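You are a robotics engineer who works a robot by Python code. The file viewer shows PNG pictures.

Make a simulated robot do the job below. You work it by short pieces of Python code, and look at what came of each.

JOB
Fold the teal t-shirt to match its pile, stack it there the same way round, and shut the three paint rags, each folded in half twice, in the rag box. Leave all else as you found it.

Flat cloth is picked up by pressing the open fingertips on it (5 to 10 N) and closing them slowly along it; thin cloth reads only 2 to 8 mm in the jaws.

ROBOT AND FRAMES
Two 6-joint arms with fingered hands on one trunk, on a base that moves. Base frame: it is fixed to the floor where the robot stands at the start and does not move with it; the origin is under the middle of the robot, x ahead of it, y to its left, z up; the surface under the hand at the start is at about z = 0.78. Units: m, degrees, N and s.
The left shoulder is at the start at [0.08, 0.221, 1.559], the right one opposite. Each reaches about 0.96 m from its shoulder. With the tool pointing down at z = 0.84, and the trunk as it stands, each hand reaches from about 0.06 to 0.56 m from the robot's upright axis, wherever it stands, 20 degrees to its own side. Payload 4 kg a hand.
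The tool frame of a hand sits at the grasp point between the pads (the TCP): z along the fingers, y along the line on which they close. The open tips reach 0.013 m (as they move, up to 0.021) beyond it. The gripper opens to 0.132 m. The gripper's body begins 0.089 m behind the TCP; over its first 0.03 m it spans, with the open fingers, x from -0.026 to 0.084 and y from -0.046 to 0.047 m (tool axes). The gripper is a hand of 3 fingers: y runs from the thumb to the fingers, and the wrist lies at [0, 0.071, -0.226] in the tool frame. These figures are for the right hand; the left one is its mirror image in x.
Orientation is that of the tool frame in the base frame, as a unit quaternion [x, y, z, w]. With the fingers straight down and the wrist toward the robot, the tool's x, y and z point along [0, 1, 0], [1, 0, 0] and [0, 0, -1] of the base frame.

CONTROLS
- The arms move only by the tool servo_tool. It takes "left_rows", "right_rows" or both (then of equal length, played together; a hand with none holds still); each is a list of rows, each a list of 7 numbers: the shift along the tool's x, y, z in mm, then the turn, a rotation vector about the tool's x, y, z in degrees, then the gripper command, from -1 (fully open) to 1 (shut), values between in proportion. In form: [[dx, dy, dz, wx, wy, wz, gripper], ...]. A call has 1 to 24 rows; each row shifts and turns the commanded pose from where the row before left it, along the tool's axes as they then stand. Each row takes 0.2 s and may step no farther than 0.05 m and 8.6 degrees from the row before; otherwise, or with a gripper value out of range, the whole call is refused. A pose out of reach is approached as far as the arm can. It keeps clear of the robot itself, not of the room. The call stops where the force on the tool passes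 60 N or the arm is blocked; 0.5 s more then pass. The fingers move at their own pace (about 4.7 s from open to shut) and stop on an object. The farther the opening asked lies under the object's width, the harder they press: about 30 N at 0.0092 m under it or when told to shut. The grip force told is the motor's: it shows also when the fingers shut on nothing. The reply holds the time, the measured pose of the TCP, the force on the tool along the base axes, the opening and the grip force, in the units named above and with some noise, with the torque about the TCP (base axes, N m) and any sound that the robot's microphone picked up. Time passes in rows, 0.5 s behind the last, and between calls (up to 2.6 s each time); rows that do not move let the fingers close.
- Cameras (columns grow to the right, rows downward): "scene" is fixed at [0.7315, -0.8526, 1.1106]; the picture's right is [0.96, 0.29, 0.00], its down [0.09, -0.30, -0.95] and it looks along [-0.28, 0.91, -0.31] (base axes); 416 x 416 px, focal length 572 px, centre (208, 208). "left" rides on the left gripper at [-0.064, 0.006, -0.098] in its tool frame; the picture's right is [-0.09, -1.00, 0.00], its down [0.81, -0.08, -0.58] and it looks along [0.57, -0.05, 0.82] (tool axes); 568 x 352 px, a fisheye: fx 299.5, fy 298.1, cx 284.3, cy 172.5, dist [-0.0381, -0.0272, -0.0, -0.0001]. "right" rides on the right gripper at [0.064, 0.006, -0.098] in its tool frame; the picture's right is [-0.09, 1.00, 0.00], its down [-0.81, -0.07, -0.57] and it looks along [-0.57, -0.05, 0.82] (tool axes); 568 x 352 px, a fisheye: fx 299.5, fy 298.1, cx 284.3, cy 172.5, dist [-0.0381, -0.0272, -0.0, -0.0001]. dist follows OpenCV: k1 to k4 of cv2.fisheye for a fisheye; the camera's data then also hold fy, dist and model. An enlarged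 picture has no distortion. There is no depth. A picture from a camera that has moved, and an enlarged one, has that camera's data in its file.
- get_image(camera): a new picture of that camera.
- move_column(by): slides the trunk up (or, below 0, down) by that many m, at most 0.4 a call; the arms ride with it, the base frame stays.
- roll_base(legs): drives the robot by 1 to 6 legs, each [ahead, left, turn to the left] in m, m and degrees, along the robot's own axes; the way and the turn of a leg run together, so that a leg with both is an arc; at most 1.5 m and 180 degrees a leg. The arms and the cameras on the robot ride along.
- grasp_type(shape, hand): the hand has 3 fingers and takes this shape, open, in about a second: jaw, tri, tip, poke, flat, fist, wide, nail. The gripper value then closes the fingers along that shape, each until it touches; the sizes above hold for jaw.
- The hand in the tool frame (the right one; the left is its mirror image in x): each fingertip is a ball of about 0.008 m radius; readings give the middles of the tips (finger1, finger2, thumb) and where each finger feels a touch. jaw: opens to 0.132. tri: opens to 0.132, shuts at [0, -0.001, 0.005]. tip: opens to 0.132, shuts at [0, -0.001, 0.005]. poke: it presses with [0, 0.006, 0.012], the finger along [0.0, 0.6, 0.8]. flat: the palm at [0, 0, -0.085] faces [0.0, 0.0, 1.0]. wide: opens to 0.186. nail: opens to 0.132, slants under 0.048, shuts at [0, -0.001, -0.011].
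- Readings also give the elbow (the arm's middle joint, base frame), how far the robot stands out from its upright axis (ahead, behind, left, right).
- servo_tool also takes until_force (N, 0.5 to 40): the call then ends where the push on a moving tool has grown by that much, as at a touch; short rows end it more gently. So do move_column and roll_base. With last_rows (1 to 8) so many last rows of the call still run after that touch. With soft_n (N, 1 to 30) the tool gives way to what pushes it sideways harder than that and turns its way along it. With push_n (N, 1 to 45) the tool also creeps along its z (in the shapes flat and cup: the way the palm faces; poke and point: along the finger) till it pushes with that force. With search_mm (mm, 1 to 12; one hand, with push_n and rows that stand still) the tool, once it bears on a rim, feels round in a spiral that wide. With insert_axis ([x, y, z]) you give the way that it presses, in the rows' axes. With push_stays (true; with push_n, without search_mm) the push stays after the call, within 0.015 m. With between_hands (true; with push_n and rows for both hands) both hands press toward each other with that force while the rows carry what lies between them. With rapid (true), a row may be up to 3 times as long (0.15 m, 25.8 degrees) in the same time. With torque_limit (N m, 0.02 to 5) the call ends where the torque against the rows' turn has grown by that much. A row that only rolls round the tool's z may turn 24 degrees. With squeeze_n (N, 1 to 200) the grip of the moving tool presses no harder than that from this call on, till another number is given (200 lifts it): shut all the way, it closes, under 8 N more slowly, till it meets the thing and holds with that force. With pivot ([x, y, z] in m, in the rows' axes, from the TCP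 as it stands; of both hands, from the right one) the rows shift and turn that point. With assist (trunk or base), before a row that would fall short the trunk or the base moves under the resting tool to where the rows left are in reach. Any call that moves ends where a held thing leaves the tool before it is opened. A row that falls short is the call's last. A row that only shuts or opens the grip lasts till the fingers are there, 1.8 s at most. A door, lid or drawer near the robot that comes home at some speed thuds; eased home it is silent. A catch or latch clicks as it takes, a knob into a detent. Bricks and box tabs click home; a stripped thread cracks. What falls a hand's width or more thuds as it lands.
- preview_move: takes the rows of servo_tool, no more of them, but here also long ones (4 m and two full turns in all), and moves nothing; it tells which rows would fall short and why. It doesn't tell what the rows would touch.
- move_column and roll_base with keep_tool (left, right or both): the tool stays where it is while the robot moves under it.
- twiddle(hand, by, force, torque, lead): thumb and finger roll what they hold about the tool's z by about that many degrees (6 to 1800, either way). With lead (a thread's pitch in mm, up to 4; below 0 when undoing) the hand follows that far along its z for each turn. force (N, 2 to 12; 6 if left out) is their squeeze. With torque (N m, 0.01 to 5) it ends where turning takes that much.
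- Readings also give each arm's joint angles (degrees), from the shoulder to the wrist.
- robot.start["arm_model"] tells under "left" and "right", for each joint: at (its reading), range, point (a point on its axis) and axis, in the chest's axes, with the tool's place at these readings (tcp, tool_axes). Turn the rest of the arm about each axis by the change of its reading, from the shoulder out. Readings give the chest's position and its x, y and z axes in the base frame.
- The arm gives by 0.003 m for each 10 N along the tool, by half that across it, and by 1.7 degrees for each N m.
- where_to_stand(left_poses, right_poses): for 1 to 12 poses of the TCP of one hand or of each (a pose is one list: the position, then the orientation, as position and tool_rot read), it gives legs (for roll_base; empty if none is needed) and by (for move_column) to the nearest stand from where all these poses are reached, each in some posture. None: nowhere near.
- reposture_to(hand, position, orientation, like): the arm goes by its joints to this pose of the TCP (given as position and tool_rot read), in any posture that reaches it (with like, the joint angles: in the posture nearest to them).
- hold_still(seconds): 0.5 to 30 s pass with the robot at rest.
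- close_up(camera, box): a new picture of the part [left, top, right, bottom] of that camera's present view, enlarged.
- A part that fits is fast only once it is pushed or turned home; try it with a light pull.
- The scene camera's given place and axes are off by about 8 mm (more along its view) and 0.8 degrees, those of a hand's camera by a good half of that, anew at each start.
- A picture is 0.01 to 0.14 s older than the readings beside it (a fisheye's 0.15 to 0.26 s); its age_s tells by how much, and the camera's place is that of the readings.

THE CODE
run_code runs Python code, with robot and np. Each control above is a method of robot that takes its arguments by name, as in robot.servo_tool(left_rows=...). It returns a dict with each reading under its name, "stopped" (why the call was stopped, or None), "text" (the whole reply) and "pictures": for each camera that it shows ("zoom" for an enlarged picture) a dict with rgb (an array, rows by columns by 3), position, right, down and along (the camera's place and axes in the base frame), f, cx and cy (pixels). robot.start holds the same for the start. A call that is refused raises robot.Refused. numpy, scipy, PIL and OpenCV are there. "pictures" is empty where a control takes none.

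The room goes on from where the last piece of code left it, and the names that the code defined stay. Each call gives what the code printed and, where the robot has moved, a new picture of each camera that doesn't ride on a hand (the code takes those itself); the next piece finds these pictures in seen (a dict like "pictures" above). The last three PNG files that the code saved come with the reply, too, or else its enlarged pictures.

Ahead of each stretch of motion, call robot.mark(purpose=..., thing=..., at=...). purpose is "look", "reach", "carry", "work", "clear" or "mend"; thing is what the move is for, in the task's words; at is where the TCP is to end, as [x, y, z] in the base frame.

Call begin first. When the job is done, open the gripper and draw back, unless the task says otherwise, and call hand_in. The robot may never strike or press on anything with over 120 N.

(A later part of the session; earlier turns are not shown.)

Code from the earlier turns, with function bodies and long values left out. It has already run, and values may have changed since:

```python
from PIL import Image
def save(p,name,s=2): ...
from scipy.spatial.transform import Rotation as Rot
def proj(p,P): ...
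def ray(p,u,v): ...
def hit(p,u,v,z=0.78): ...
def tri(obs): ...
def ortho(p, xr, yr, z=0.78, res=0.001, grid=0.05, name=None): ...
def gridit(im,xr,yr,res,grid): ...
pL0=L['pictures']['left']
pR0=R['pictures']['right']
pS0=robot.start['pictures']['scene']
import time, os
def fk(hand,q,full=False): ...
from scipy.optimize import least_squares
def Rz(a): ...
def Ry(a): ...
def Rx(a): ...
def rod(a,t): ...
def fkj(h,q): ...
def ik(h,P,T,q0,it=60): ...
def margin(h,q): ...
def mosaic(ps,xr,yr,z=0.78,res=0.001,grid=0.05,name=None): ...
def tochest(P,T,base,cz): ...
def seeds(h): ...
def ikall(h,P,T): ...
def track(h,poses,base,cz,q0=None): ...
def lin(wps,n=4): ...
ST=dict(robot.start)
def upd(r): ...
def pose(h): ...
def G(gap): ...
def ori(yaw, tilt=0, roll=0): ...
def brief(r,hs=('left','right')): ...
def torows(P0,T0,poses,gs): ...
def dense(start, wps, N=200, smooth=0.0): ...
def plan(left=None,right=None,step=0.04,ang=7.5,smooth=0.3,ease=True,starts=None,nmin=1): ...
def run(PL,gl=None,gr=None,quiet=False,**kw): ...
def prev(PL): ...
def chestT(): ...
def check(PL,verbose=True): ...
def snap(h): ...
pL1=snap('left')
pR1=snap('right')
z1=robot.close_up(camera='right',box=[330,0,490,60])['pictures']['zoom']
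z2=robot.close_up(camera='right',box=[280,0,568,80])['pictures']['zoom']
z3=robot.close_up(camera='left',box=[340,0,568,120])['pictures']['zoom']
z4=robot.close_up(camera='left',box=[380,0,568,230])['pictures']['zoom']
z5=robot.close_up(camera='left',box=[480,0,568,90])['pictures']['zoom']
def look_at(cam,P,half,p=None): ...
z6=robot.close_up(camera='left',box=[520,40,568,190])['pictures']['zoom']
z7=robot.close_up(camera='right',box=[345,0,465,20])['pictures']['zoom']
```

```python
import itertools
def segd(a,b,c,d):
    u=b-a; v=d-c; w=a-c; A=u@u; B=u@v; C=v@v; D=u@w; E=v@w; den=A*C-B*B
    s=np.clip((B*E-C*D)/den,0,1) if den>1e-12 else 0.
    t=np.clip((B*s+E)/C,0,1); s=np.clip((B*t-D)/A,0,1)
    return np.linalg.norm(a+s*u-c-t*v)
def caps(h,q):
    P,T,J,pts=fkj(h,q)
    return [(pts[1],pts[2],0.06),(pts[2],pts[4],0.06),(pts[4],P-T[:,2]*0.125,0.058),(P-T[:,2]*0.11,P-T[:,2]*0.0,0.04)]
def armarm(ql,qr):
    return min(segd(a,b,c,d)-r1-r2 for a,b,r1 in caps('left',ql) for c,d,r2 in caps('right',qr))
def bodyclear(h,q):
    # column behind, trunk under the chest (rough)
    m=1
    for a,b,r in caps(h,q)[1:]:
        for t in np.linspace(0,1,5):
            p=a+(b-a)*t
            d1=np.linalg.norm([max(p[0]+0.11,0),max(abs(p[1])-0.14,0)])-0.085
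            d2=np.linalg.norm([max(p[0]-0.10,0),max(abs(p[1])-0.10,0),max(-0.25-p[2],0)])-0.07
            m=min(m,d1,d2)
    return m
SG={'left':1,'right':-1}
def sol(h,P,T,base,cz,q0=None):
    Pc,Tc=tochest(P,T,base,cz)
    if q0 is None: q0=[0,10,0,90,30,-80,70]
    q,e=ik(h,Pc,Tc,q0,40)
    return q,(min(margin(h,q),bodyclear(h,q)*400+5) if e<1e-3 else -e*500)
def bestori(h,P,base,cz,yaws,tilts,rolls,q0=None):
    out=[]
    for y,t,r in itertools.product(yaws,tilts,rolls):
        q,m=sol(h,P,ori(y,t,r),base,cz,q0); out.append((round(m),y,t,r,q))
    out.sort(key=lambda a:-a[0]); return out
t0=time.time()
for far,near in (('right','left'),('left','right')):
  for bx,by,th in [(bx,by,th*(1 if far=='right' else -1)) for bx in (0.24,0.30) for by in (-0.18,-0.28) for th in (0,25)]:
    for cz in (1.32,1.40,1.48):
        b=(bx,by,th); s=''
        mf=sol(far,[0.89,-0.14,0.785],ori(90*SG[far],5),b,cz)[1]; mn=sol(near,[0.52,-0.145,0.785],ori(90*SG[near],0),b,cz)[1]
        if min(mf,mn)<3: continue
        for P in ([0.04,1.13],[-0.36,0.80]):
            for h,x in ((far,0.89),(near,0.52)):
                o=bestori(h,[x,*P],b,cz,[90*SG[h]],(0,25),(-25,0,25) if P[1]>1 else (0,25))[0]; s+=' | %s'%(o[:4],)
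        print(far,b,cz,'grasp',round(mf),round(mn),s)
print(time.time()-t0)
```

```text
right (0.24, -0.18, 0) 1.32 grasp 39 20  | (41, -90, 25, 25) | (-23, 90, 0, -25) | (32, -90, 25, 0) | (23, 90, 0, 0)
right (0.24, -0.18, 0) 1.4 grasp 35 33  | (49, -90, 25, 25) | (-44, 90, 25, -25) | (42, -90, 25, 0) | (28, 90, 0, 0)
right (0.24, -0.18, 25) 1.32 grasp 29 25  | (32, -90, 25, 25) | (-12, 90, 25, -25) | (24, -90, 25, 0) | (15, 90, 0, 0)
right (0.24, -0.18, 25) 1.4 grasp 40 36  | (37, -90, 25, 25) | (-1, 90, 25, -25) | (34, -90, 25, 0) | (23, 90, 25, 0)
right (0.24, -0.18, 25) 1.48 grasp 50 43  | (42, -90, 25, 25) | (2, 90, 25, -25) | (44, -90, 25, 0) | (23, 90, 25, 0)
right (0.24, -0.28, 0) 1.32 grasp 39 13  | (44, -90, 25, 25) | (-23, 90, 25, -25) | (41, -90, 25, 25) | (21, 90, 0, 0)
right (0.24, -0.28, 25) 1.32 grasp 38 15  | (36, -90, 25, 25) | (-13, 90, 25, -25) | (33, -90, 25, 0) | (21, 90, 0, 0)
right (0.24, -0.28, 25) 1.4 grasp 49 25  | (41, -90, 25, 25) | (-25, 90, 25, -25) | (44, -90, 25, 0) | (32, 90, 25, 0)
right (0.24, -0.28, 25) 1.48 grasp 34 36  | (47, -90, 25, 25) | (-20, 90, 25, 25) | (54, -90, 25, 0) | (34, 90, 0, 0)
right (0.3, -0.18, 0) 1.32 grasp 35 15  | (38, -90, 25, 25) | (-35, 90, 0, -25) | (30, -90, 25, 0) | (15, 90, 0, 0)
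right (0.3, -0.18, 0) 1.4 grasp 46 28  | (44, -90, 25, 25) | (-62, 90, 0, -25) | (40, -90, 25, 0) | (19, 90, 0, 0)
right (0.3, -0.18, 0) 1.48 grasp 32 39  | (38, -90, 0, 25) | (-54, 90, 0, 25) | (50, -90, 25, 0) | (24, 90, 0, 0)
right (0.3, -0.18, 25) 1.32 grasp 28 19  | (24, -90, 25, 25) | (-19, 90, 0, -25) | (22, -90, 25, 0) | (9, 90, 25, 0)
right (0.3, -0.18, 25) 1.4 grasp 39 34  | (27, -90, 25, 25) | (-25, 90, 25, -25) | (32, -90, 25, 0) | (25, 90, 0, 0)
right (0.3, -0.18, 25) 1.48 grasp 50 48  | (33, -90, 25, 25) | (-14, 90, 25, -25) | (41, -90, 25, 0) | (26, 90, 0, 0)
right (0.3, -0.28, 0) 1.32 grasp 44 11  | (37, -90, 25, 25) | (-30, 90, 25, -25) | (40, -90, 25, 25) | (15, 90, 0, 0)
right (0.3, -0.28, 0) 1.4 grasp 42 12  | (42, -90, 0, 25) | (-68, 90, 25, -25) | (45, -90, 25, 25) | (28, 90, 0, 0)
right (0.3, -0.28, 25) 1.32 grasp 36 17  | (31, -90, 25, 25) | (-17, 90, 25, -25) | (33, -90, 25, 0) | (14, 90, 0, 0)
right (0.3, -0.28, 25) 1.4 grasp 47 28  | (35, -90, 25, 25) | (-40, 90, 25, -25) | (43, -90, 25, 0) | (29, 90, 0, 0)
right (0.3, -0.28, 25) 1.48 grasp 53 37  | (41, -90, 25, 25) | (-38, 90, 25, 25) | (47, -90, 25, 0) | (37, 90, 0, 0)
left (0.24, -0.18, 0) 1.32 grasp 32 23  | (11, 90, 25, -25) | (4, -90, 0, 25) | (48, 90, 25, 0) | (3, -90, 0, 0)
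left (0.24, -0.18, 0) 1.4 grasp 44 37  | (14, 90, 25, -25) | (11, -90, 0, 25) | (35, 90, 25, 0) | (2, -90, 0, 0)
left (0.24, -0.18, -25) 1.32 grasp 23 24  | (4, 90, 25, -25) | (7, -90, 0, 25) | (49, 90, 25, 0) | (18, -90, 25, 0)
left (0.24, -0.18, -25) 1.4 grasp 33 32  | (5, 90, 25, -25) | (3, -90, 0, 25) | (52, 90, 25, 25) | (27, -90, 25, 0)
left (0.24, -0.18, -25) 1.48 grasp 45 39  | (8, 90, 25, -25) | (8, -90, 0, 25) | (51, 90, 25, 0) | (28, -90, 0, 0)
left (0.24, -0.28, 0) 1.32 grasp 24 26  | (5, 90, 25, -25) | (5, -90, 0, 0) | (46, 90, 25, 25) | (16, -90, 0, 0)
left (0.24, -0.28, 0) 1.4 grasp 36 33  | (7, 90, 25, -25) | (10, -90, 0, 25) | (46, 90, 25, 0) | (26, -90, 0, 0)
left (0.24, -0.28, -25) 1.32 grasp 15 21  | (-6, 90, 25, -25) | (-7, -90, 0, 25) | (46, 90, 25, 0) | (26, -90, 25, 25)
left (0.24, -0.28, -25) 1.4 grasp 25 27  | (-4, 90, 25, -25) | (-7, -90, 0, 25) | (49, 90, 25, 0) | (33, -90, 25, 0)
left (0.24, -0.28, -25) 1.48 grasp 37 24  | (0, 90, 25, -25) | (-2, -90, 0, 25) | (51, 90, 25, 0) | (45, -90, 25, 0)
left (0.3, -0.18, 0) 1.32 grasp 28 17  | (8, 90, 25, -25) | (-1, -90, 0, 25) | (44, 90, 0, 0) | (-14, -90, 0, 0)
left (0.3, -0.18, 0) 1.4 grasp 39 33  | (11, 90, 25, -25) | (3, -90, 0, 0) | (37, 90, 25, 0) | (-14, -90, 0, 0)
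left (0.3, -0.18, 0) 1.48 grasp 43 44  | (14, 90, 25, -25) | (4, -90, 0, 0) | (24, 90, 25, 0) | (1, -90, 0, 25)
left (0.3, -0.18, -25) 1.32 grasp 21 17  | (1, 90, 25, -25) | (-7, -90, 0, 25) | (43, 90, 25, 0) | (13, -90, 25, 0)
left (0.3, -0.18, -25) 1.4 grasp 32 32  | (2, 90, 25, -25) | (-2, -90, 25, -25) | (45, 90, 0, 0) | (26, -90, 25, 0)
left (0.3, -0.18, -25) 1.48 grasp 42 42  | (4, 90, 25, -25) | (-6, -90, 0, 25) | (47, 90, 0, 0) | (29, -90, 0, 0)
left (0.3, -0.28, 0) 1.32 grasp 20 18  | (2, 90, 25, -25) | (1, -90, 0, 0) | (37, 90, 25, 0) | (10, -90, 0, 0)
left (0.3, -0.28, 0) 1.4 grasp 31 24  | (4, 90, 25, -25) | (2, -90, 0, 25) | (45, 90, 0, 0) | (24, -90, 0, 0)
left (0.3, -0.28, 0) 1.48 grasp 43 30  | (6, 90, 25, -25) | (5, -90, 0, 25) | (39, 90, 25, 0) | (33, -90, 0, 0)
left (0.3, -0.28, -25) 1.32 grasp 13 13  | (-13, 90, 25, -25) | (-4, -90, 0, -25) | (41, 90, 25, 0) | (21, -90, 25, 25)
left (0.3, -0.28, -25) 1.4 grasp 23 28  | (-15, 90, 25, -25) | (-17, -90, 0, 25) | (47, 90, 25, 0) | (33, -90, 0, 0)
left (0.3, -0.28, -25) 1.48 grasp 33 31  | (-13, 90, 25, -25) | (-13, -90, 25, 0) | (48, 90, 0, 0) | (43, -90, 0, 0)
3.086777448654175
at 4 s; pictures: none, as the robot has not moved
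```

```python
def evalpath(far,b,cz,oris,verbose=False):
    near='left' if far=='right' else 'right'
    W={}
    for h,x in ((far,0.89),(near,0.52)):
        Ps=[[x,-0.142,0.785],[x,-0.06,0.98],[x,0.03,1.13],[x,-0.16,0.96],[x,-0.36,0.80]]
        W[h]=[(np.array(p),ori(*o)) for p,o in zip(Ps,oris[h])]
    Q={}; M={}
    for h in W:
        f,n=dense(W[h][0],W[h][1:]); q=None; Q[h]=[]; M[h]=[]
        for s in np.linspace(0,n,2*n+1):
            q,m=sol(h,*f(s),b,cz,q); Q[h].append(q); M[h].append(m)
    aa=[armarm(a,c) for a,c in zip(Q['left'],Q['right'])]
    if verbose: print(np.round(M['left']),np.round(M['right']),np.round(aa,2))
    return min(M['left']),min(M['right']),min(aa)
t0=time.time(); res=[]
for far in ('left','right'):
  near='left' if far=='right' else 'right'
  for bx in (0.22,0.26,0.30):
    for by in (-0.10,-0.17,-0.24):
      for th in (0,15,30):
        b=(bx,by,th*(1 if far=='right' else -1))
        for cz in (1.44,1.50,1.56):
            mf=sol(far,[0.89,-0.142,0.785],ori(90*SG[far],4),b,cz)[1]
            if mf<10: continue
            oris={}
            for h,x in ((far,0.89),(near,0.52)):
                y0=90*SG[h]; top=bestori(h,[x,0.03,1.13],b,cz,[y0-20,y0,y0+20],(0,25),(-25,0,25))[0]
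                end=bestori(h,[x,-0.36,0.80],b,cz,[y0],(0,15),(15,))[0]
                g=np.array([y0,4 if h==far else 0,0.]); tp=np.array(top[1:4],float); en=np.array(end[1:4],float)
                oris[h]=[g,(g+tp)/2,tp,(tp+en)/2,en]
            r=evalpath(far,b,cz,oris); res.append((min(r[0],r[1],r[2]*500+5),far,b,cz,np.round(r,2),oris))
res.sort(key=lambda a:-a[0])
for r in res[:14]: print(round(r[0]),r[1:5],{h:(o[2],o[4]) for h,o in r[5].items()})
print(time.time()-t0)
```

```text
11 ('right', (0.22, -0.24, 30), 1.5, array([11.39, 31.45,  0.04])) {'right': (array([-90.,  25.,  25.]), array([-90.,  15.,  15.])), 'left': (array([110.,  25., -25.]), array([90., 15., 15.]))}
8 ('right', (0.22, -0.17, 30), 1.5, array([7.910e+00, 3.227e+01, 1.000e-02])) {'right': (array([-90.,  25.,  25.]), array([-90.,  15.,  15.])), 'left': (array([110.,  25., -25.]), array([90., 15., 15.]))}
7 ('right', (0.26, -0.24, 30), 1.5, array([6.940e+00, 3.532e+01, 2.000e-02])) {'right': (array([-90.,  25.,  25.]), array([-90.,  15.,  15.])), 'left': (array([110.,  25., -25.]), array([90., 15., 15.]))}
6 ('right', (0.26, -0.17, 30), 1.5, array([5.960e+00, 2.877e+01, 1.000e-02])) {'right': (array([-70.,  25.,  25.]), array([-90.,  15.,  15.])), 'left': (array([ 90.,  25., -25.]), array([90., 15., 15.]))}
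5 ('right', (0.3, -0.17, 30), 1.56, array([4.550e+00, 3.372e+01, 3.000e-02])) {'right': (array([-90.,  25.,   0.]), array([-90.,  15.,  15.])), 'left': (array([ 90.,  25., -25.]), array([90., 15., 15.]))}
3 ('right', (0.3, -0.24, 30), 1.56, array([ 2.99, 35.69,  0.05])) {'right': (array([-70.,  25.,  25.]), array([-90.,  15.,  15.])), 'left': (array([110.,  25., -25.]), array([90.,  0., 15.]))}
2 ('right', (0.22, -0.24, 15), 1.44, array([2.070e+00, 2.708e+01, 1.000e-02])) {'right': (array([-90.,  25.,  25.]), array([-90.,  15.,  15.])), 'left': (array([110.,  25., -25.]), array([90., 15., 15.]))}
2 ('right', (0.3, -0.17, 30), 1.5, array([1.770e+00, 2.572e+01, 1.000e-02])) {'right': (array([-90.,   0.,  25.]), array([-90.,  15.,  15.])), 'left': (array([ 90.,  25., -25.]), array([90., 15., 15.]))}
1 ('right', (0.26, -0.17, 30), 1.56, array([ 1.48, 27.66,  0.05])) {'right': (array([-90.,  25.,  25.]), array([-90.,  15.,  15.])), 'left': (array([110.,  25., -25.]), array([90., 15., 15.]))}
1 ('right', (0.26, -0.1, 15), 1.5, array([ 1.530e+00,  3.032e+01, -1.000e-02])) {'right': (array([-90.,  25.,  25.]), array([-90.,  15.,  15.])), 'left': (array([110.,   0., -25.]), array([90., 15., 15.]))}
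-1 ('right', (0.26, -0.17, 15), 1.5, array([-0.95, 34.06,  0.04])) {'right': (array([-90.,  25.,  25.]), array([-90.,  15.,  15.])), 'left': (array([ 90.,  25., -25.]), array([90., 15., 15.]))}
-3 ('right', (0.3, -0.24, 30), 1.5, array([ 1.320e+00,  3.336e+01, -2.000e-02])) {'right': (array([-70.,  25.,  25.]), array([-90.,  15.,  15.])), 'left': (array([110.,  25., -25.]), array([90.,  0., 15.]))}
-3 ('left', (0.3, -0.1, -15), 1.44, array([-2.42, -2.52, -0.02])) {'left': (array([110.,  25., -25.]), array([90., 15., 15.])), 'right': (array([-70.,   0.,  25.]), array([-90.,  15.,  15.]))}
-4 ('right', (0.22, -0.17, 15), 1.44, array([-4.290e+00,  3.154e+01, -1.000e-02])) {'right': (array([-90.,  25.,  25.]), array([-90.,  15.,  15.])), 'left': (array([ 90.,  25., -25.]), array([90., 15., 15.]))}
18.373374223709106
at 4 s; pictures: none, as the robot has not moved
```

```python
t0=time.time(); res=[]
far,near='right','left'
for bx in (0.18,0.22,0.26):
    for by in (-0.24,-0.31,-0.38):
      for th in (30,40,50):
        b=(bx,by,th)
        for cz in (1.44,1.49,1.54):
            mf=sol(far,[0.89,-0.142,0.785],ori(90*SG[far],4),b,cz)[1]
            if mf<10: continue
            oris={}
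            for h,x in ((far,0.89),(near,0.52)):
                y0=90*SG[h]; top=bestori(h,[x,0.03,1.13],b,cz,[y0,y0+15*SG[h]],(0,20),(-15,0,20))[0]
                end=bestori(h,[x,-0.36,0.80],b,cz,[y0],(0,10),(20,))[0]
                g=np.array([y0,4 if h==far else 0,0.]); tp=np.array(top[1:4],float); en=np.array(end[1:4],float)
                oris[h]=[g,(g+tp)/2,tp,(tp+en)/2,en]
            r=evalpath(far,b,cz,oris); res.append((min(r[0],r[1],r[2]*500+5),far,b,cz,np.round(r,2),oris))
res.sort(key=lambda a:-a[0])
np.set_printoptions(suppress=True,precision=4,linewidth=170)
for r in res[:14]: print(round(r[0]),r[1:5],{h:(o[2].tolist(),o[4].tolist()) for h,o in r[5].items()})
print(time.time()-t0)
```

```text
7 ('right', (0.26, -0.24, 40), 1.54, array([ 7.26, 30.8 ,  0.02])) {'right': ([-90.0, 20.0, 20.0], [-90.0, 10.0, 20.0]), 'left': ([105.0, 20.0, 0.0], [90.0, 10.0, 20.0])}
7 ('right', (0.22, -0.31, 50), 1.54, array([ 6.97, 29.32,  0.03])) {'right': ([-90.0, 20.0, 20.0], [-90.0, 10.0, 20.0]), 'left': ([105.0, 20.0, 20.0], [90.0, 10.0, 20.0])}
6 ('right', (0.26, -0.24, 30), 1.54, array([ 6.14, 28.63,  0.05])) {'right': ([-90.0, 20.0, 20.0], [-90.0, 10.0, 20.0]), 'left': ([105.0, 20.0, 0.0], [90.0, 10.0, 20.0])}
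5 ('right', (0.22, -0.24, 40), 1.49, array([ 5.4 , 27.46,  0.01])) {'right': ([-90.0, 20.0, 20.0], [-90.0, 10.0, 20.0]), 'left': ([105.0, 20.0, -15.0], [90.0, 10.0, 20.0])}
5 ('right', (0.26, -0.31, 50), 1.54, array([ 5.19, 32.32,  0.02])) {'right': ([-90.0, 20.0, 20.0], [-90.0, 10.0, 20.0]), 'left': ([105.0, 20.0, 20.0], [90.0, 10.0, 20.0])}
5 ('right', (0.26, -0.31, 40), 1.54, array([ 5.16, 32.32,  0.05])) {'right': ([-90.0, 20.0, 20.0], [-90.0, 10.0, 20.0]), 'left': ([105.0, 20.0, 20.0], [90.0, 10.0, 20.0])}
4 ('right', (0.18, -0.31, 50), 1.49, array([ 3.83, 32.02,  0.04])) {'right': ([-90.0, 20.0, 20.0], [-90.0, 10.0, 20.0]), 'left': ([105.0, 20.0, -15.0], [90.0, 10.0, 20.0])}
4 ('right', (0.22, -0.24, 30), 1.49, array([ 3.78, 32.09,  0.04])) {'right': ([-90.0, 20.0, 20.0], [-90.0, 10.0, 20.0]), 'left': ([105.0, 20.0, -15.0], [90.0, 10.0, 20.0])}
4 ('right', (0.22, -0.24, 40), 1.54, array([ 3.68, 20.52,  0.01])) {'right': ([-90.0, 20.0, 20.0], [-90.0, 10.0, 20.0]), 'left': ([105.0, 20.0, 20.0], [90.0, 10.0, 20.0])}
3 ('right', (0.18, -0.24, 30), 1.44, array([ 3.23, 29.45, -0.  ])) {'right': ([-90.0, 20.0, 20.0], [-90.0, 10.0, 20.0]), 'left': ([105.0, 20.0, -15.0], [90.0, 10.0, 20.0])}
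3 ('right', (0.18, -0.24, 40), 1.49, array([ 3.2 , 31.55,  0.02])) {'right': ([-90.0, 20.0, 20.0], [-90.0, 10.0, 20.0]), 'left': ([105.0, 20.0, -15.0], [90.0, 10.0, 20.0])}
2 ('right', (0.26, -0.24, 40), 1.49, array([ 2.48, 24.47,  0.  ])) {'right': ([-90.0, 20.0, 20.0], [-90.0, 10.0, 20.0]), 'left': ([105.0, 20.0, -15.0], [90.0, 10.0, 20.0])}
1 ('right', (0.26, -0.38, 50), 1.54, array([ 1.21, 31.38,  0.07])) {'right': ([-90.0, 20.0, 20.0], [-90.0, 10.0, 20.0]), 'left': ([105.0, 20.0, 20.0], [90.0, 10.0, 20.0])}
1 ('right', (0.22, -0.31, 50), 1.49, array([ 0.77, 29.14,  0.01])) {'right': ([-90.0, 20.0, 20.0], [-90.0, 10.0, 20.0]), 'left': ([105.0, 20.0, -15.0], [90.0, 10.0, 20.0])}
7.533734083175659
at 4 s; pictures: none, as the robot has not moved
```

```python
def leg_to(x,y,th):
    bx,by,bt=ST['robot x, y, heading']; d=Rz(-bt)[:2,:2]@np.array([x-bx,y-by]); a=np.radians(th-bt)
    if abs(a)>1e-4:
        V=np.array([[np.sin(a)/a,-(1-np.cos(a))/a],[(1-np.cos(a))/a,np.sin(a)/a]]); d=np.linalg.solve(V,d)
    return [float(d[0]),float(d[1]),float(th-bt)]
robot.mark(purpose='reach',thing='teal t-shirt',at=[0.678,-0.34,0.955])
lg=leg_to(0.225,-0.24,30); print(lg)
r=upd(robot.roll_base(legs=[lg])); print(r['text'])
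```

```text
[0.15602840397075987, -0.289131294325069, 29.9]
time: 7.2
left_position: [0.6538, 0.1359, 1.0555]
left_tool_rot: [-0.212, 0.943, 0.109, 0.233]
left_wrist_force: [1.1, 1.0, 0.1]
left_moment: [-0.16, 0.16, -0.02]
left_finger_gap: 0.1318
left_finger_force: 0.1
left_shape: jaw
left_fingertips: [[-0.0122, 0.0748, 0.0048], [0.0119, 0.0744, 0.0056], [0.0002, -0.0746, 0.0036]]
left_joint angles: [-10.0, 0.2, 0.0, 108.7, 31.8, -79.8, 87.1]
left_elbow: [0.217, 0.014, 1.185]
right_position: [0.683, -0.3332, 1.0138]
right_tool_rot: [0.893, 0.366, 0.254, 0.058]
right_wrist_force: [1.5, -0.6, -0.1]
right_moment: [0.06, 0.23, 0.11]
right_finger_gap: 0.1318
right_finger_force: 0.1
right_shape: jaw
right_fingertips: [[0.0121, 0.0736, 0.0045], [-0.0119, 0.0744, 0.0045], [-0.0001, -0.0751, 0.0034]]
right_joint angles: [36.0, -25.8, 0.0, 126.2, 32.7, -103.1, 37.7]
right_elbow: [0.273, -0.369, 1.205]
trunk travel left (down, up): [-0.812, 0.028]
robot x, y, heading: [0.2214, -0.2275, 30.1]
stands out: [0.59, 0.29, 0.3, 0.41]
chest position: [0.2227, -0.2301, 1.5593]
chest axes: [[0.8651, 0.5016, -0.0008], [-0.5016, 0.8651, -0.0003], [0.0005, 0.0007, 1.0]]
at 7 s; pictures: scene
```

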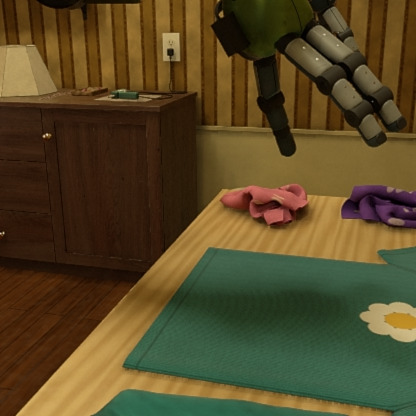

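```python
def shot(h):
    r=robot.get_image(camera=h); p=r['pictures'][h]; p['h']=h; p['tp']=pose(h) if h!='scene' else None; return p
def zoom(h,box):
    p=robot.close_up(camera=h,box=[int(b) for b in box])['pictures']['zoom']; p['h']=h; p['tp']=pose(h) if h!='scene' else None; return p
pL2=shot('left'); pR2=shot('right')
zR2=zoom('right',[130,0,440,200]); zL2=zoom('left',[130,0,440,120])
save(pL2,'left.png'); save(pR2,'right.png')
Image.fromarray(np.hstack([zL2['rgb'],zR2['rgb']])).save('z.png')
```

```text
at 7 s; pictures: left.png, right.png, z.png
```

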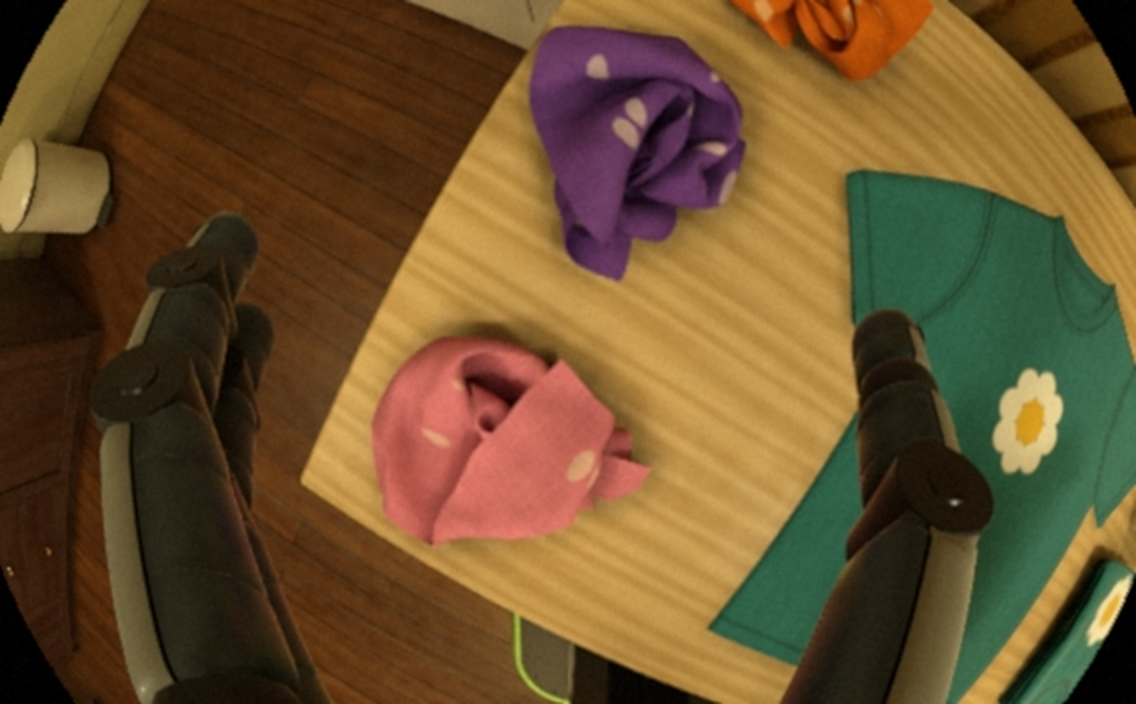

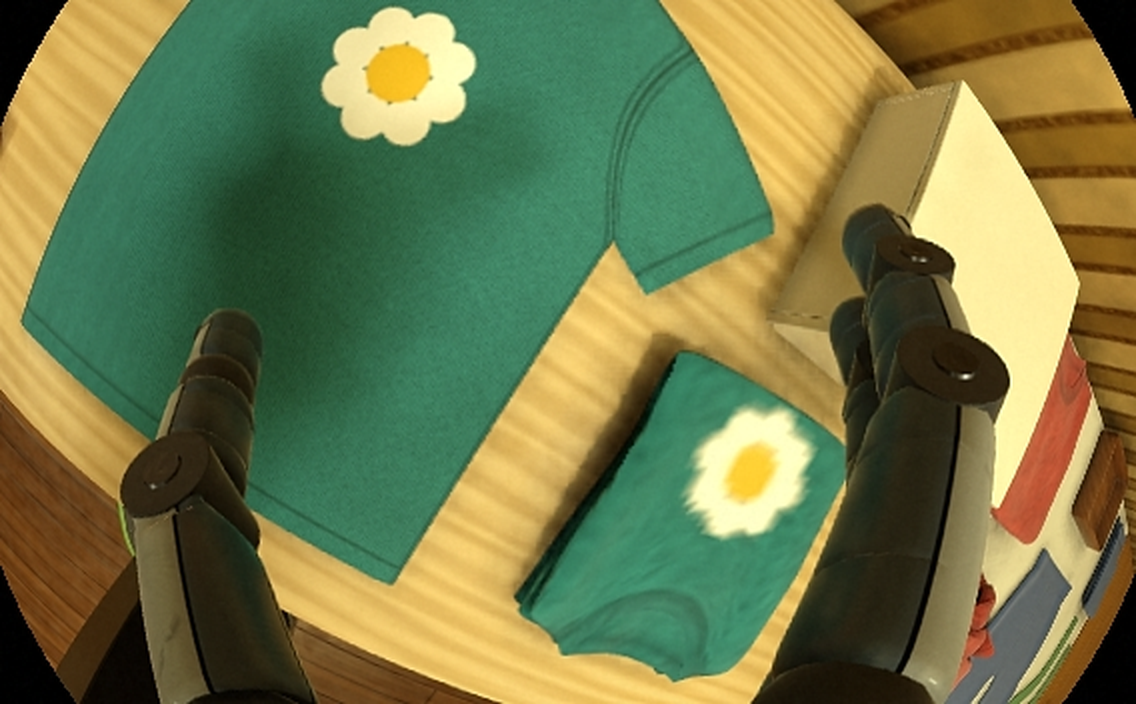

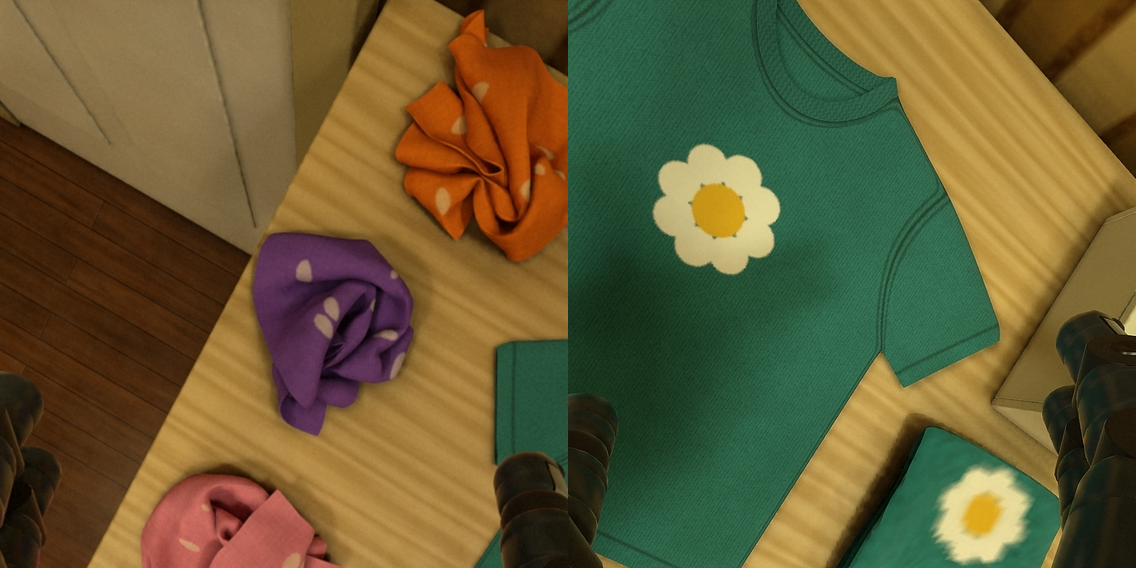

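```python
def camR(p): return np.array([p['right'],p['down'],p['along']]).T
def tag(p,h,base): p['h']=h; p['C']=camR(base); return p
for p,h,b in ((pL0,'left',pL0),(pR0,'right',pR0),(pS0,'scene',pS0),(pL1,'left',pL1),(pR1,'right',pR1),(z6,'left',pL1),(z3,'left',pL1),(z4,'left',pL1),(z2,'right',pR1),(z1,'right',pR1),(z7,'right',pR1),(pL2,'left',pL2),(pR2,'right',pR2),(zR2,'right',pR2),(zL2,'left',pL2)): tag(p,h,b)
OBS=[]
def ob(p,s,d):
    for k,(u,v) in d.items(): OBS.append((p,k,u/s,v/s))
ob(pL0,2,dict(SL2=(82,88),TC=(777,464))); ob(pR0,2,dict(HR=(716,99)))
ob(pS0,2,dict(HL=(418,494),HR=(246,735),SL1=(754,503),TC=(448,378),FC=(803,641)))
ob(pL1,2,dict(HL=(835,407),HR=(1110,392),FC=(990,72),SL1=(781,58),AL=(825,46),TC=(377,488),SR1=(1118,148)))
ob(pR1,2,dict(HL=(126,62),HR=(612,64)))
ob(z6,2,dict(CL=(503,471),CR=(681,459),FC=(566,749),SL2=(180,673),SL1=(258,802),AL=(313,778),AR=(830,763),SR1=(888,783),SR2=(1010,633)))
ob(z2,1,dict(HR=(26,428),AR=(42,202),SR1=(67,224),SR2=(114,159)))
ob(pL2,2,dict(HL=(709,629),TC=(302,482),FC=(1029,421),SL2=(847,176),CL=(1062,217),CR=(1114,284),SR1=(1100,527)))
ob(pR2,2,dict(HL=(21,322),HR=(393,584),FC=(398,72),AR=(613,241),SR1=(646,295),SR2=(774,232)))
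ob(zR2,1,dict(FC=(150,210),CR=(327,78),AR=(313,352),SR1=(336,388),SR2=(431,341)))
CAL={h:np.zeros(6) for h in ('left','right','scene')}
def cor(p,c=None):
    c=CAL[p['h']] if c is None else c; C=p['C']; Rw=Rot.from_rotvec(C@c[3:]).as_matrix()
    q=dict(p); q['position']=np.array(p['position'])+C@c[:3]
    for k in ('right','down','along'): q[k]=Rw@np.array(p[k])
    return q
def ba():
    names=sorted({o[1] for o in OBS}); x0=np.zeros(19+3*len(names)); x0[18]=0.78
    for i,n in enumerate(names):
        o=[o for o in OBS if o[1]==n][0]; x0[19+3*i:22+3*i]=hit(o[0],o[2],o[3],0.781)
    def f(x):
        c={'left':x[:6],'right':x[6:12],'scene':x[12:18]}; r=[]
        for p,n,u,v in OBS:
            i=names.index(n); r+=list((proj(cor(p,c[p['h']]),x[19+3*i:22+3*i])-[u,v])/0.8)
        for h,s in (('left',1),('right',1),('scene',1.8)): r+=list(c[h][:3]/(0.004*s))+list(c[h][3:]/(0.007*s))
        for i,n in enumerate(names):
            if not n.startswith('_'): r.append((x[21+3*i]-x[18]-(0 if n=='TC' else 0.002))/0.001)
        r.append((x[18]-0.78)/0.004)
        return np.array(r)
    s=least_squares(f,x0,loss='soft_l1'); x=s.x
    print('rms px',np.sqrt(np.mean(s.fun[:2*len(OBS)]**2))*0.8,'table z',x[18])
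    for k,h in enumerate(('left','right','scene')): CAL[h]=x[6*k:6*k+6]; print(h,CAL[h][:3]*1000,np.degrees(CAL[h][3:]))
    return {n:x[19+3*i:22+3*i] for i,n in enumerate(names)},s
PTS,s=ba()
for n in PTS: print(n,PTS[n])
print(np.round(s.fun[:2*len(OBS)]*0.8,1))
```

```text
rms px 0.46825172980486257 table z 0.7796297406988696
left [-0.5429 -1.1103  1.4396] [-0.2214  0.0337 -0.0995]
right [6.4262 1.3271 0.1832] [0.5893 0.2308 0.3457]
scene [ 3.5495 -1.7225 -1.9835] [ 0.0215 -0.476   0.6849]
AL [ 0.7521 -0.0618  0.7816]
AR [ 0.7604 -0.3974  0.7804]
CL [ 0.942  -0.1686  0.7817]
CR [ 0.9461 -0.277   0.7815]
FC [ 0.7696 -0.2274  0.7819]
HL [ 0.4896 -0.0703  0.7814]
HR [ 0.4998 -0.403   0.7816]
SL1 [ 0.7359 -0.0249  0.7822]
SL2 [0.8227 0.0339 0.7817]
SR1 [ 0.7473 -0.4332  0.7817]
SR2 [ 0.8379 -0.4867  0.7822]
TC [0.418  0.2554 0.7793]
[ 0.6  0.1 -0.4  0.1  0.  -0.2  1.1  0.3 -0.2 -0.2 -0.2  0.7 -0.8 -0.5  0.3 -0.2  0.9  0.6 -0.2 -0.2  0.2 -0.4 -0.6  0.2 -0.1  0.3  0.6 -0.4 -0.3  0.1 -0.7  0.2  0.3
  0.2  0.1  0.3 -0.1 -0.5 -0.7  0.2  0.6 -0.4  0.2 -0.3  0.  -0.2  0.2  0.2  0.2 -0.1 -0.4 -0.3 -0.6 -0.2 -0.2 -0.6  0.8  0.3  0.6  0.1  0.   0.2 -0.5  0.3  0.4  0.2
 -0.3 -0.1  0.4 -0.5  0.7  0.  -1.7  0.5  0.1 -0.3  0.7  0.1 -0.1  0.   0.1  1.7  0.2 -0.  -0.1  0.9  0.2  0.2 -0.3  0.2 -0.1 -0.2 -0.4 -1.  -0.1 -0.4]
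at 7 s; pictures: none, as the robot has not moved
```

```python
LASTC={}
def shot(h):
    p=robot.get_image(camera=h)['pictures'][h]; tag(p,h,p); LASTC[h]=p; q=cor(p); q['raw']=p; return q
def zoom(h,box):
    if h not in LASTC or LASTC[h].get('t')!=ST['time']:
        shot(h); LASTC[h]['t']=ST['time']
    p=robot.close_up(camera=h,box=[int(round(b)) for b in box])['pictures']['zoom']; tag(p,h,LASTC[h]); q=cor(p); q['raw']=p; return q
def zoomat(h,P,half):
    if h not in LASTC or LASTC[h].get('t')!=ST['time']:
        shot(h); LASTC[h]['t']=ST['time']
    p=cor(LASTC[h]); u,v=proj(p,np.array(P,float)); H,W=p['rgb'].shape[:2]
    u=np.clip(u,5,W-5); v=np.clip(v,5,H-5)
    hu=min(half,u,W-u); hv=min(half,v,H-v)
    return zoom(h,[u-hu,v-hv,u+hu,v+hv])
c=cor
print('flower',tri([(c(z2),158,278),(c(pR2),751/2,472/2),(c(zR2),983-568,514),(c(pL2),1112/2,610/2)]))
print('collarL',tri([(c(z7),357/2,874/2),(c(pR2),563/2,655/2)]))
print('collarR',tri([(c(z7),768/2,918/2),(c(pR2),677/2,681/2)]))
print('box near-left bottom',tri([(c(z2),128,219),(c(z6),1040/2,719/2),(c(zR2),992-568,405)]))
zp=zoomat('right',[0.62,-0.54,0.815],90)
ortho(zp,(0.47,0.80),(-0.70,-0.40),z=0.812,res=0.0004,grid=0.025,name='a.png')
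zb1=zoomat('right',[0.9,-0.62,0.86],100); save(zb1,'b.png')
```

```text
flower (array([ 0.6918, -0.5469,  0.8203]), [0.002468923689754425, 0.0003406861198654604, 0.0013087714356098859, 0.001176188066608245])
collarL (array([ 0.5179, -0.5207,  0.8092]), [4.6108859162279996e-05, 4.610885916206124e-05])
collarR (array([ 0.5289, -0.6221,  0.8076]), [0.00044258267749719264, 0.00044258267749716906])
box near-left bottom (array([ 0.7868, -0.5195,  0.779 ]), [0.0011073645906142958, 0.0007788562622862514, 0.0011572836859596932])
at 7 s; pictures: a.png, b.png
```

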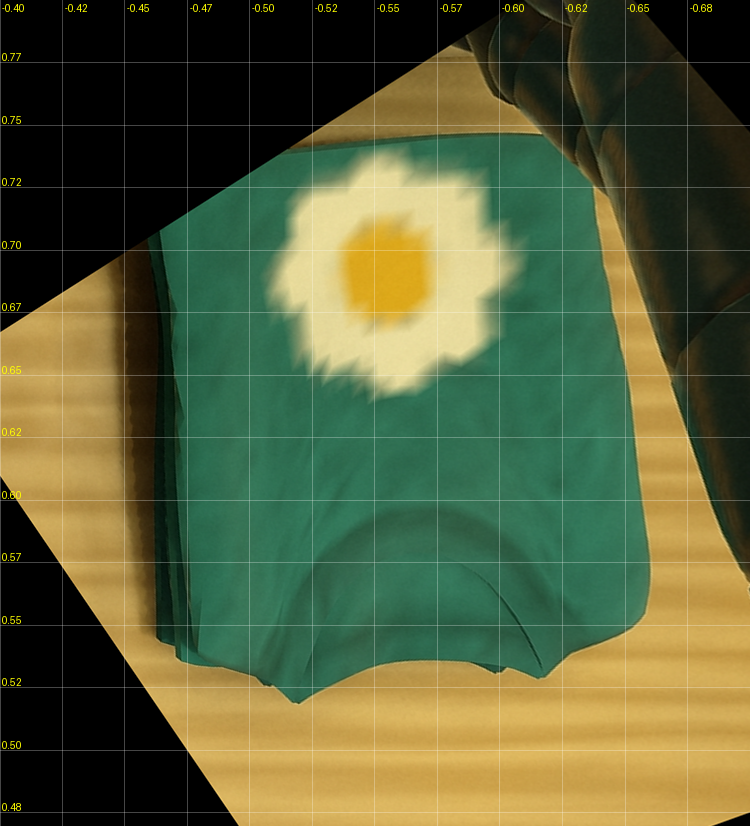

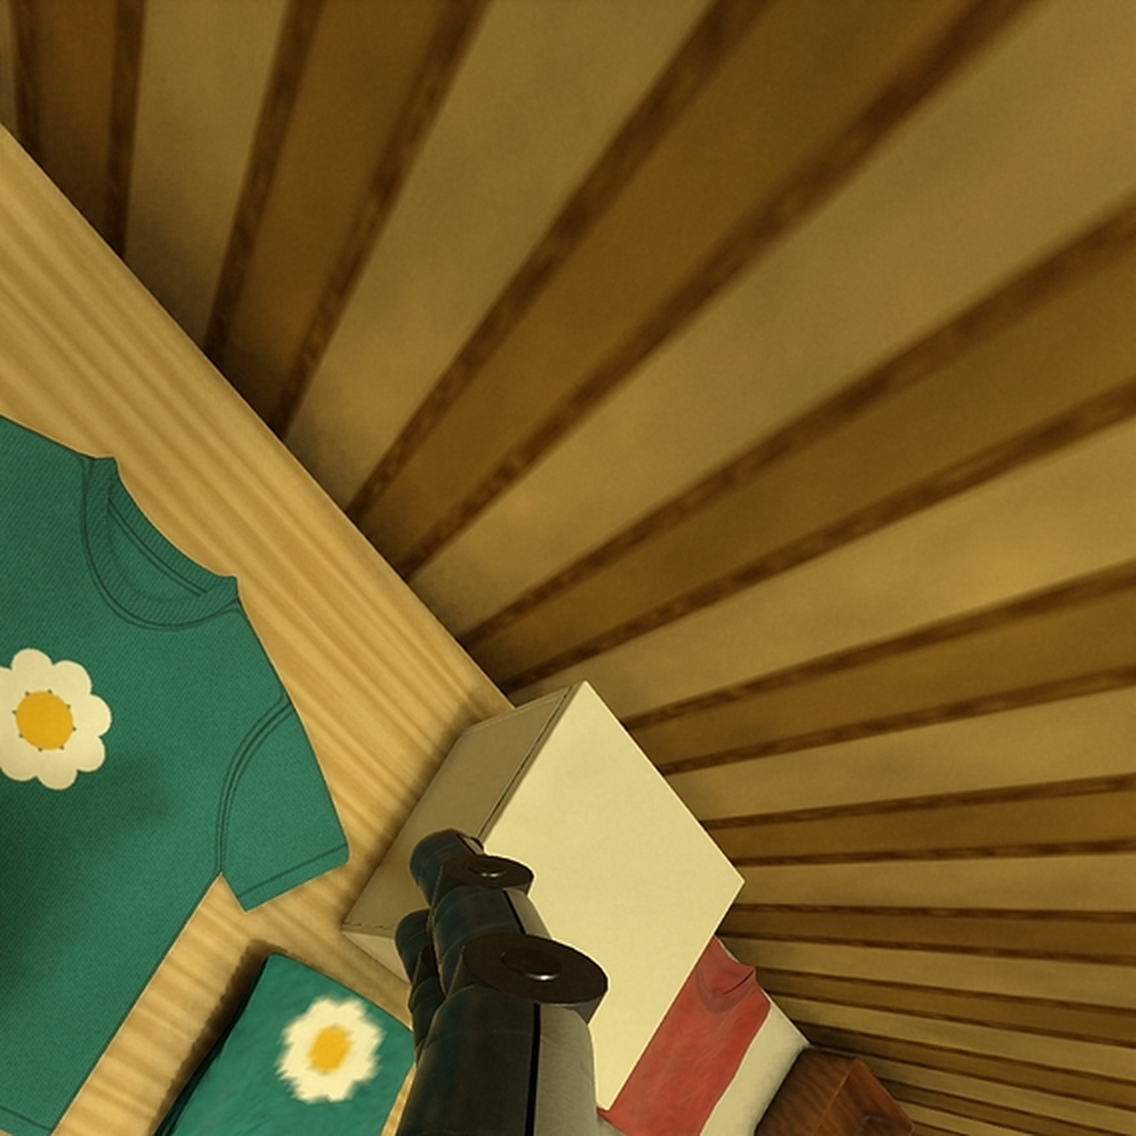

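```python
def BASE(): 
    cp,cR=chestT(); return (cp[0],cp[1],ST['robot x, y, heading'][2])
b=BASE()
for cz in (1.48,1.50,1.52,1.54):
  for tl in ((105,25,-25),(110,25,-15),(100,15,-25)):
    oris={'right':[(-88,3,0),(-88,12,5),(-88,20,15),(-88,15,20),(-88,8,20)],'left':[(92,0,0),(np.array([92,0,0])+tl)/2,tl,(100,20,-5),(92,8,20)]}
    print(cz,tl,np.round(evalpath('right',b,cz,oris),2))
oris['left'][2]=(105,25,-25); evalpath('right',b,1.50,oris,True)
```

```text
1.48 (105, 25, -25) [ 8.76 28.01  0.03]
1.48 (110, 25, -15) [ 7.86 28.01  0.03]
1.48 (100, 15, -25) [ 0.02 28.01  0.03]
1.5 (105, 25, -25) [ 9.47 30.93  0.05]
1.5 (110, 25, -15) [ 9.93 30.93  0.05]
1.5 (100, 15, -25) [ 0.64 30.93  0.05]
1.52 (105, 25, -25) [  10.24 -332.06    0.14]
1.52 (110, 25, -15) [  10.85 -332.06    0.14]
1.52 (100, 15, -25) [   1.38 -332.06    0.14]
1.54 (105, 25, -25) [   7.48 -328.28    0.15]
1.54 (110, 25, -15) [   7.48 -328.28    0.15]
1.54 (100, 15, -25) [   2.18 -328.28    0.15]
[43. 30. 17. 12.  9. 17. 27. 31. 13.] [32. 48. 42. 42. 42. 43. 41. 33. 31.] [0.18 0.15 0.15 0.19 0.19 0.17 0.1  0.05 0.06]
at 7 s; pictures: none, as the robot has not moved
```

```python
gL=np.array([0.523,-0.1477]); gR=np.array([0.887,-0.1365])
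robot.mark(purpose='reach',thing='teal t-shirt',at=[0.887,-0.1365,0.83])
r=upd(robot.move_column(by=-0.06)); brief(r)
PL,sv=plan(left=[([0.56,-0.06,0.90],ori(100,10,0)),([*gL,0.825],ori(92,0,0))],right=[([0.84,-0.18,0.90],ori(-80,10,0)),([*gR,0.825],ori(-88,0,0))],smooth=0.5)
o=check(PL); print(np.round([armarm(a,c) for a,c in zip(o['left'],o['right'])],2))
N=len(PL['left'])
if min(margin(h,q) for h in o for q in o[h])>3:
    r=run(PL,gl=G(0.06),gr=G(0.06)); print(r['text'])
    pl=shot('left'); pr=shot('right'); save(pl,'left.png'); save(pr,'right.png')
```

```text
t=8.1 stopped=None
  left p=[0.6542, 0.1357, 1.0448] F=[1.0, 1.3, -0.1] gap=0.1318 gf=0.0 q=[-10.0, 0.2, 0.0, 108.7, 31.8, -79.8, 87.1]
  right p=[0.6836, -0.3333, 1.0021] F=[1.6, -0.8, 0.0] gap=0.1318 gf=0.1 q=[36.0, -25.9, 0.0, 126.1, 32.6, -103.0, 37.6]
left rows 11 min margin 35 bad [] end q [-43.  -1.   0.  77.  42. -70.  92.]
right rows 11 min margin 14 bad [] end q [ 10.  38.   0.  16.  50. -53.  77.]
[0.28 0.26 0.23 0.2  0.18 0.18 0.18 0.17 0.17 0.18 0.2 ]
t=11.3 stopped=None
  left p=[0.5225, -0.1479, 0.8241] F=[0.1, 0.6, 0.2] gap=0.0598 gf=0.1 q=[-43.1, -1.9, 0.0, 77.5, 41.4, -69.3, 92.2]
  right p=[0.8877, -0.137, 0.8244] F=[0.2, -0.6, 0.2] gap=0.0598 gf=0.1 q=[10.5, 34.7, 0.0, 23.9, 48.1, -55.7, 80.5]
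time: 11.3
left_position: [0.5225, -0.1479, 0.8241]
left_tool_rot: [-0.019, 1.0, 0.001, -0.002]
left_wrist_force: [0.1, 0.6, 0.2]
left_moment: [-0.09, 0.01, -0.01]
left_finger_gap: 0.0598
left_finger_force: 0.1
left_shape: jaw
left_fingertips: [[-0.0117, 0.0376, 0.0046], [0.0113, 0.0377, 0.0045], [0.0013, -0.0389, 0.0043]]
left_joint angles: [-43.1, -1.9, 0.0, 77.5, 41.4, -69.3, 92.2]
left_elbow: [0.205, -0.006, 1.173]
right_position: [0.8877, -0.137, 0.8244]
right_tool_rot: [1.0, 0.018, -0.003, -0.001]
right_wrist_force: [0.2, -0.6, 0.2]
right_moment: [0.09, 0.03, 0.03]
right_finger_gap: 0.0598
right_finger_force: 0.1
right_shape: jaw
right_fingertips: [[0.0115, 0.0383, 0.0051], [-0.0112, 0.0381, 0.0053], [-0.0005, -0.0391, 0.0039]]
right_joint angles: [10.5, 34.7, 0.0, 23.9, 48.1, -55.7, 80.5]
right_elbow: [0.632, -0.3, 1.262]
left joints allow a turn about the tool's z of: [290.0, -60.0]
right joints allow a turn about the tool's z of: [60.0, 0.0]
trunk travel left (down, up): [-0.801, 0.039]
robot x, y, heading: [0.2213, -0.2275, 30.1]
stands out: [0.7, 0.29, 0.32, 0.38]
chest position: [0.2255, -0.2302, 1.5486]
chest axes: [[0.8651, 0.5016, -0.0024], [-0.5016, 0.8651, 0.0008], [0.0025, 0.0005, 1.0]]
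at 11 s; pictures: scene, left.png, right.png
```

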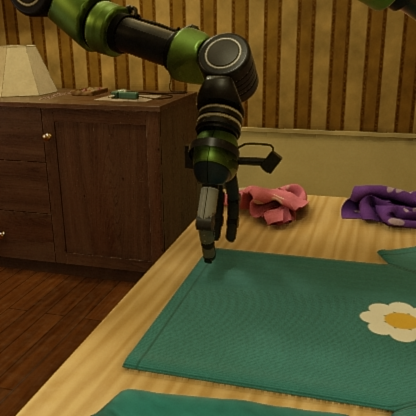

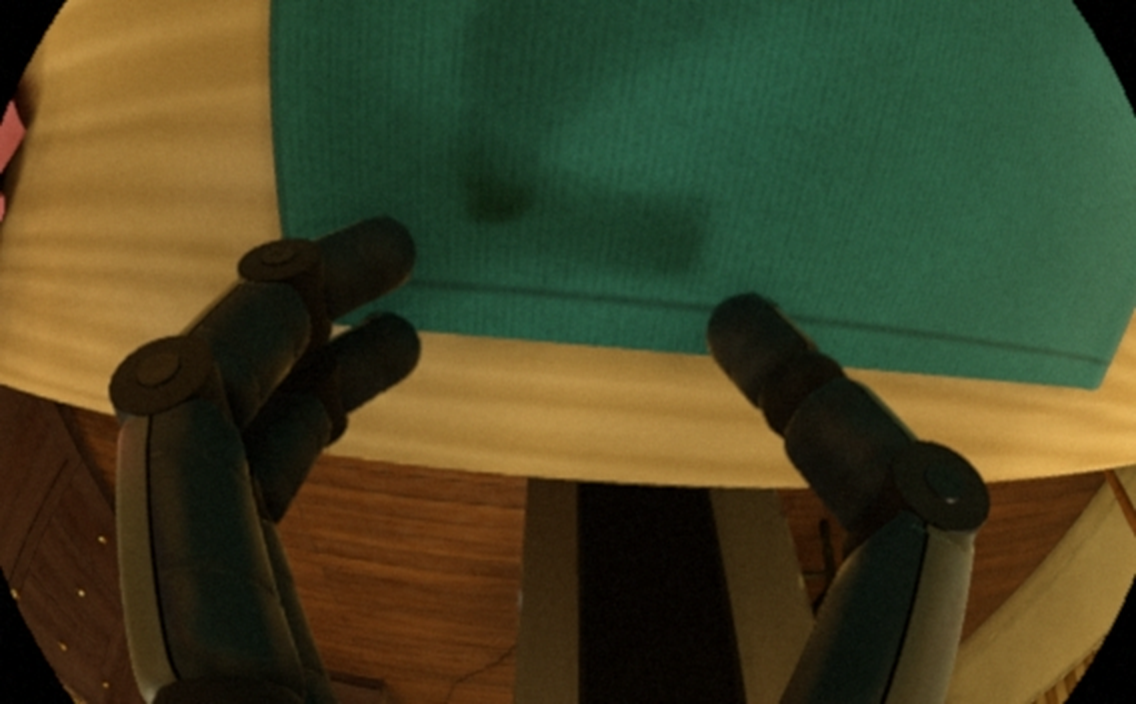

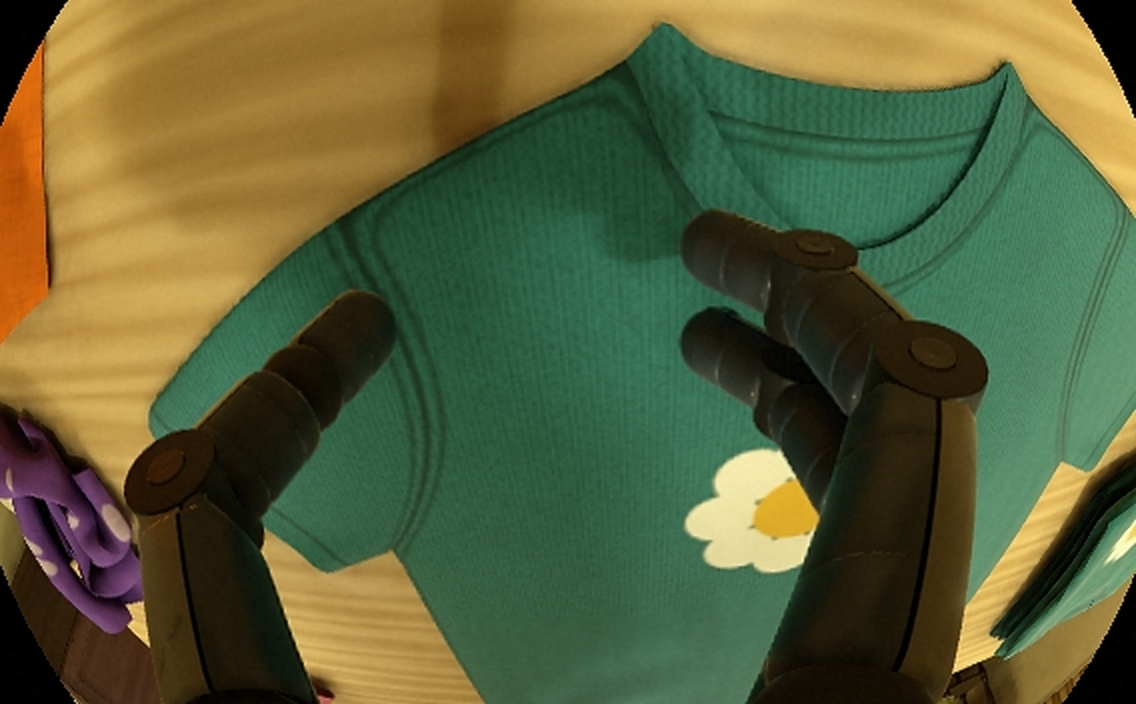

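```python
robot.mark(purpose='reach',thing='teal t-shirt',at=[0.887,-0.1365,0.802])
r=upd(robot.move_column(by=-0.022)); print(r['text'])
```

```text
time: 12.1
left_position: [0.5224, -0.1474, 0.8028]
left_tool_rot: [-0.019, 1.0, 0.001, -0.003]
left_wrist_force: [0.0, 0.4, 0.2]
left_moment: [-0.05, 0.0, 0.0]
left_finger_gap: 0.0598
left_finger_force: 0.1
left_shape: jaw
left_fingertips: [[-0.0117, 0.0376, 0.0046], [0.0113, 0.0377, 0.0045], [0.0013, -0.0389, 0.0043]]
left_joint angles: [-43.1, -2.1, 0.0, 78.0, 41.3, -69.6, 92.4]
left_elbow: [0.204, -0.005, 1.15]
right_position: [0.8873, -0.1365, 0.8028]
right_tool_rot: [1.0, 0.018, -0.003, -0.001]
right_wrist_force: [-0.2, -0.3, 0.2]
right_moment: [0.04, -0.03, 0.0]
right_finger_gap: 0.0598
right_finger_force: 0.1
right_shape: jaw
right_fingertips: [[0.0115, 0.0383, 0.0051], [-0.0112, 0.0381, 0.0053], [-0.0005, -0.0391, 0.0039]]
right_joint angles: [10.5, 33.9, 0.0, 25.8, 47.6, -56.4, 81.4]
right_elbow: [0.628, -0.301, 1.236]
trunk travel left (down, up): [-0.779, 0.061]
robot x, y, heading: [0.2214, -0.2275, 30.1]
stands out: [0.7, 0.29, 0.32, 0.38]
chest position: [0.2259, -0.23, 1.5257]
chest axes: [[0.8651, 0.5016, -0.0027], [-0.5016, 0.8651, 0.0008], [0.0027, 0.0007, 1.0]]
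at 12 s; pictures: scene
```

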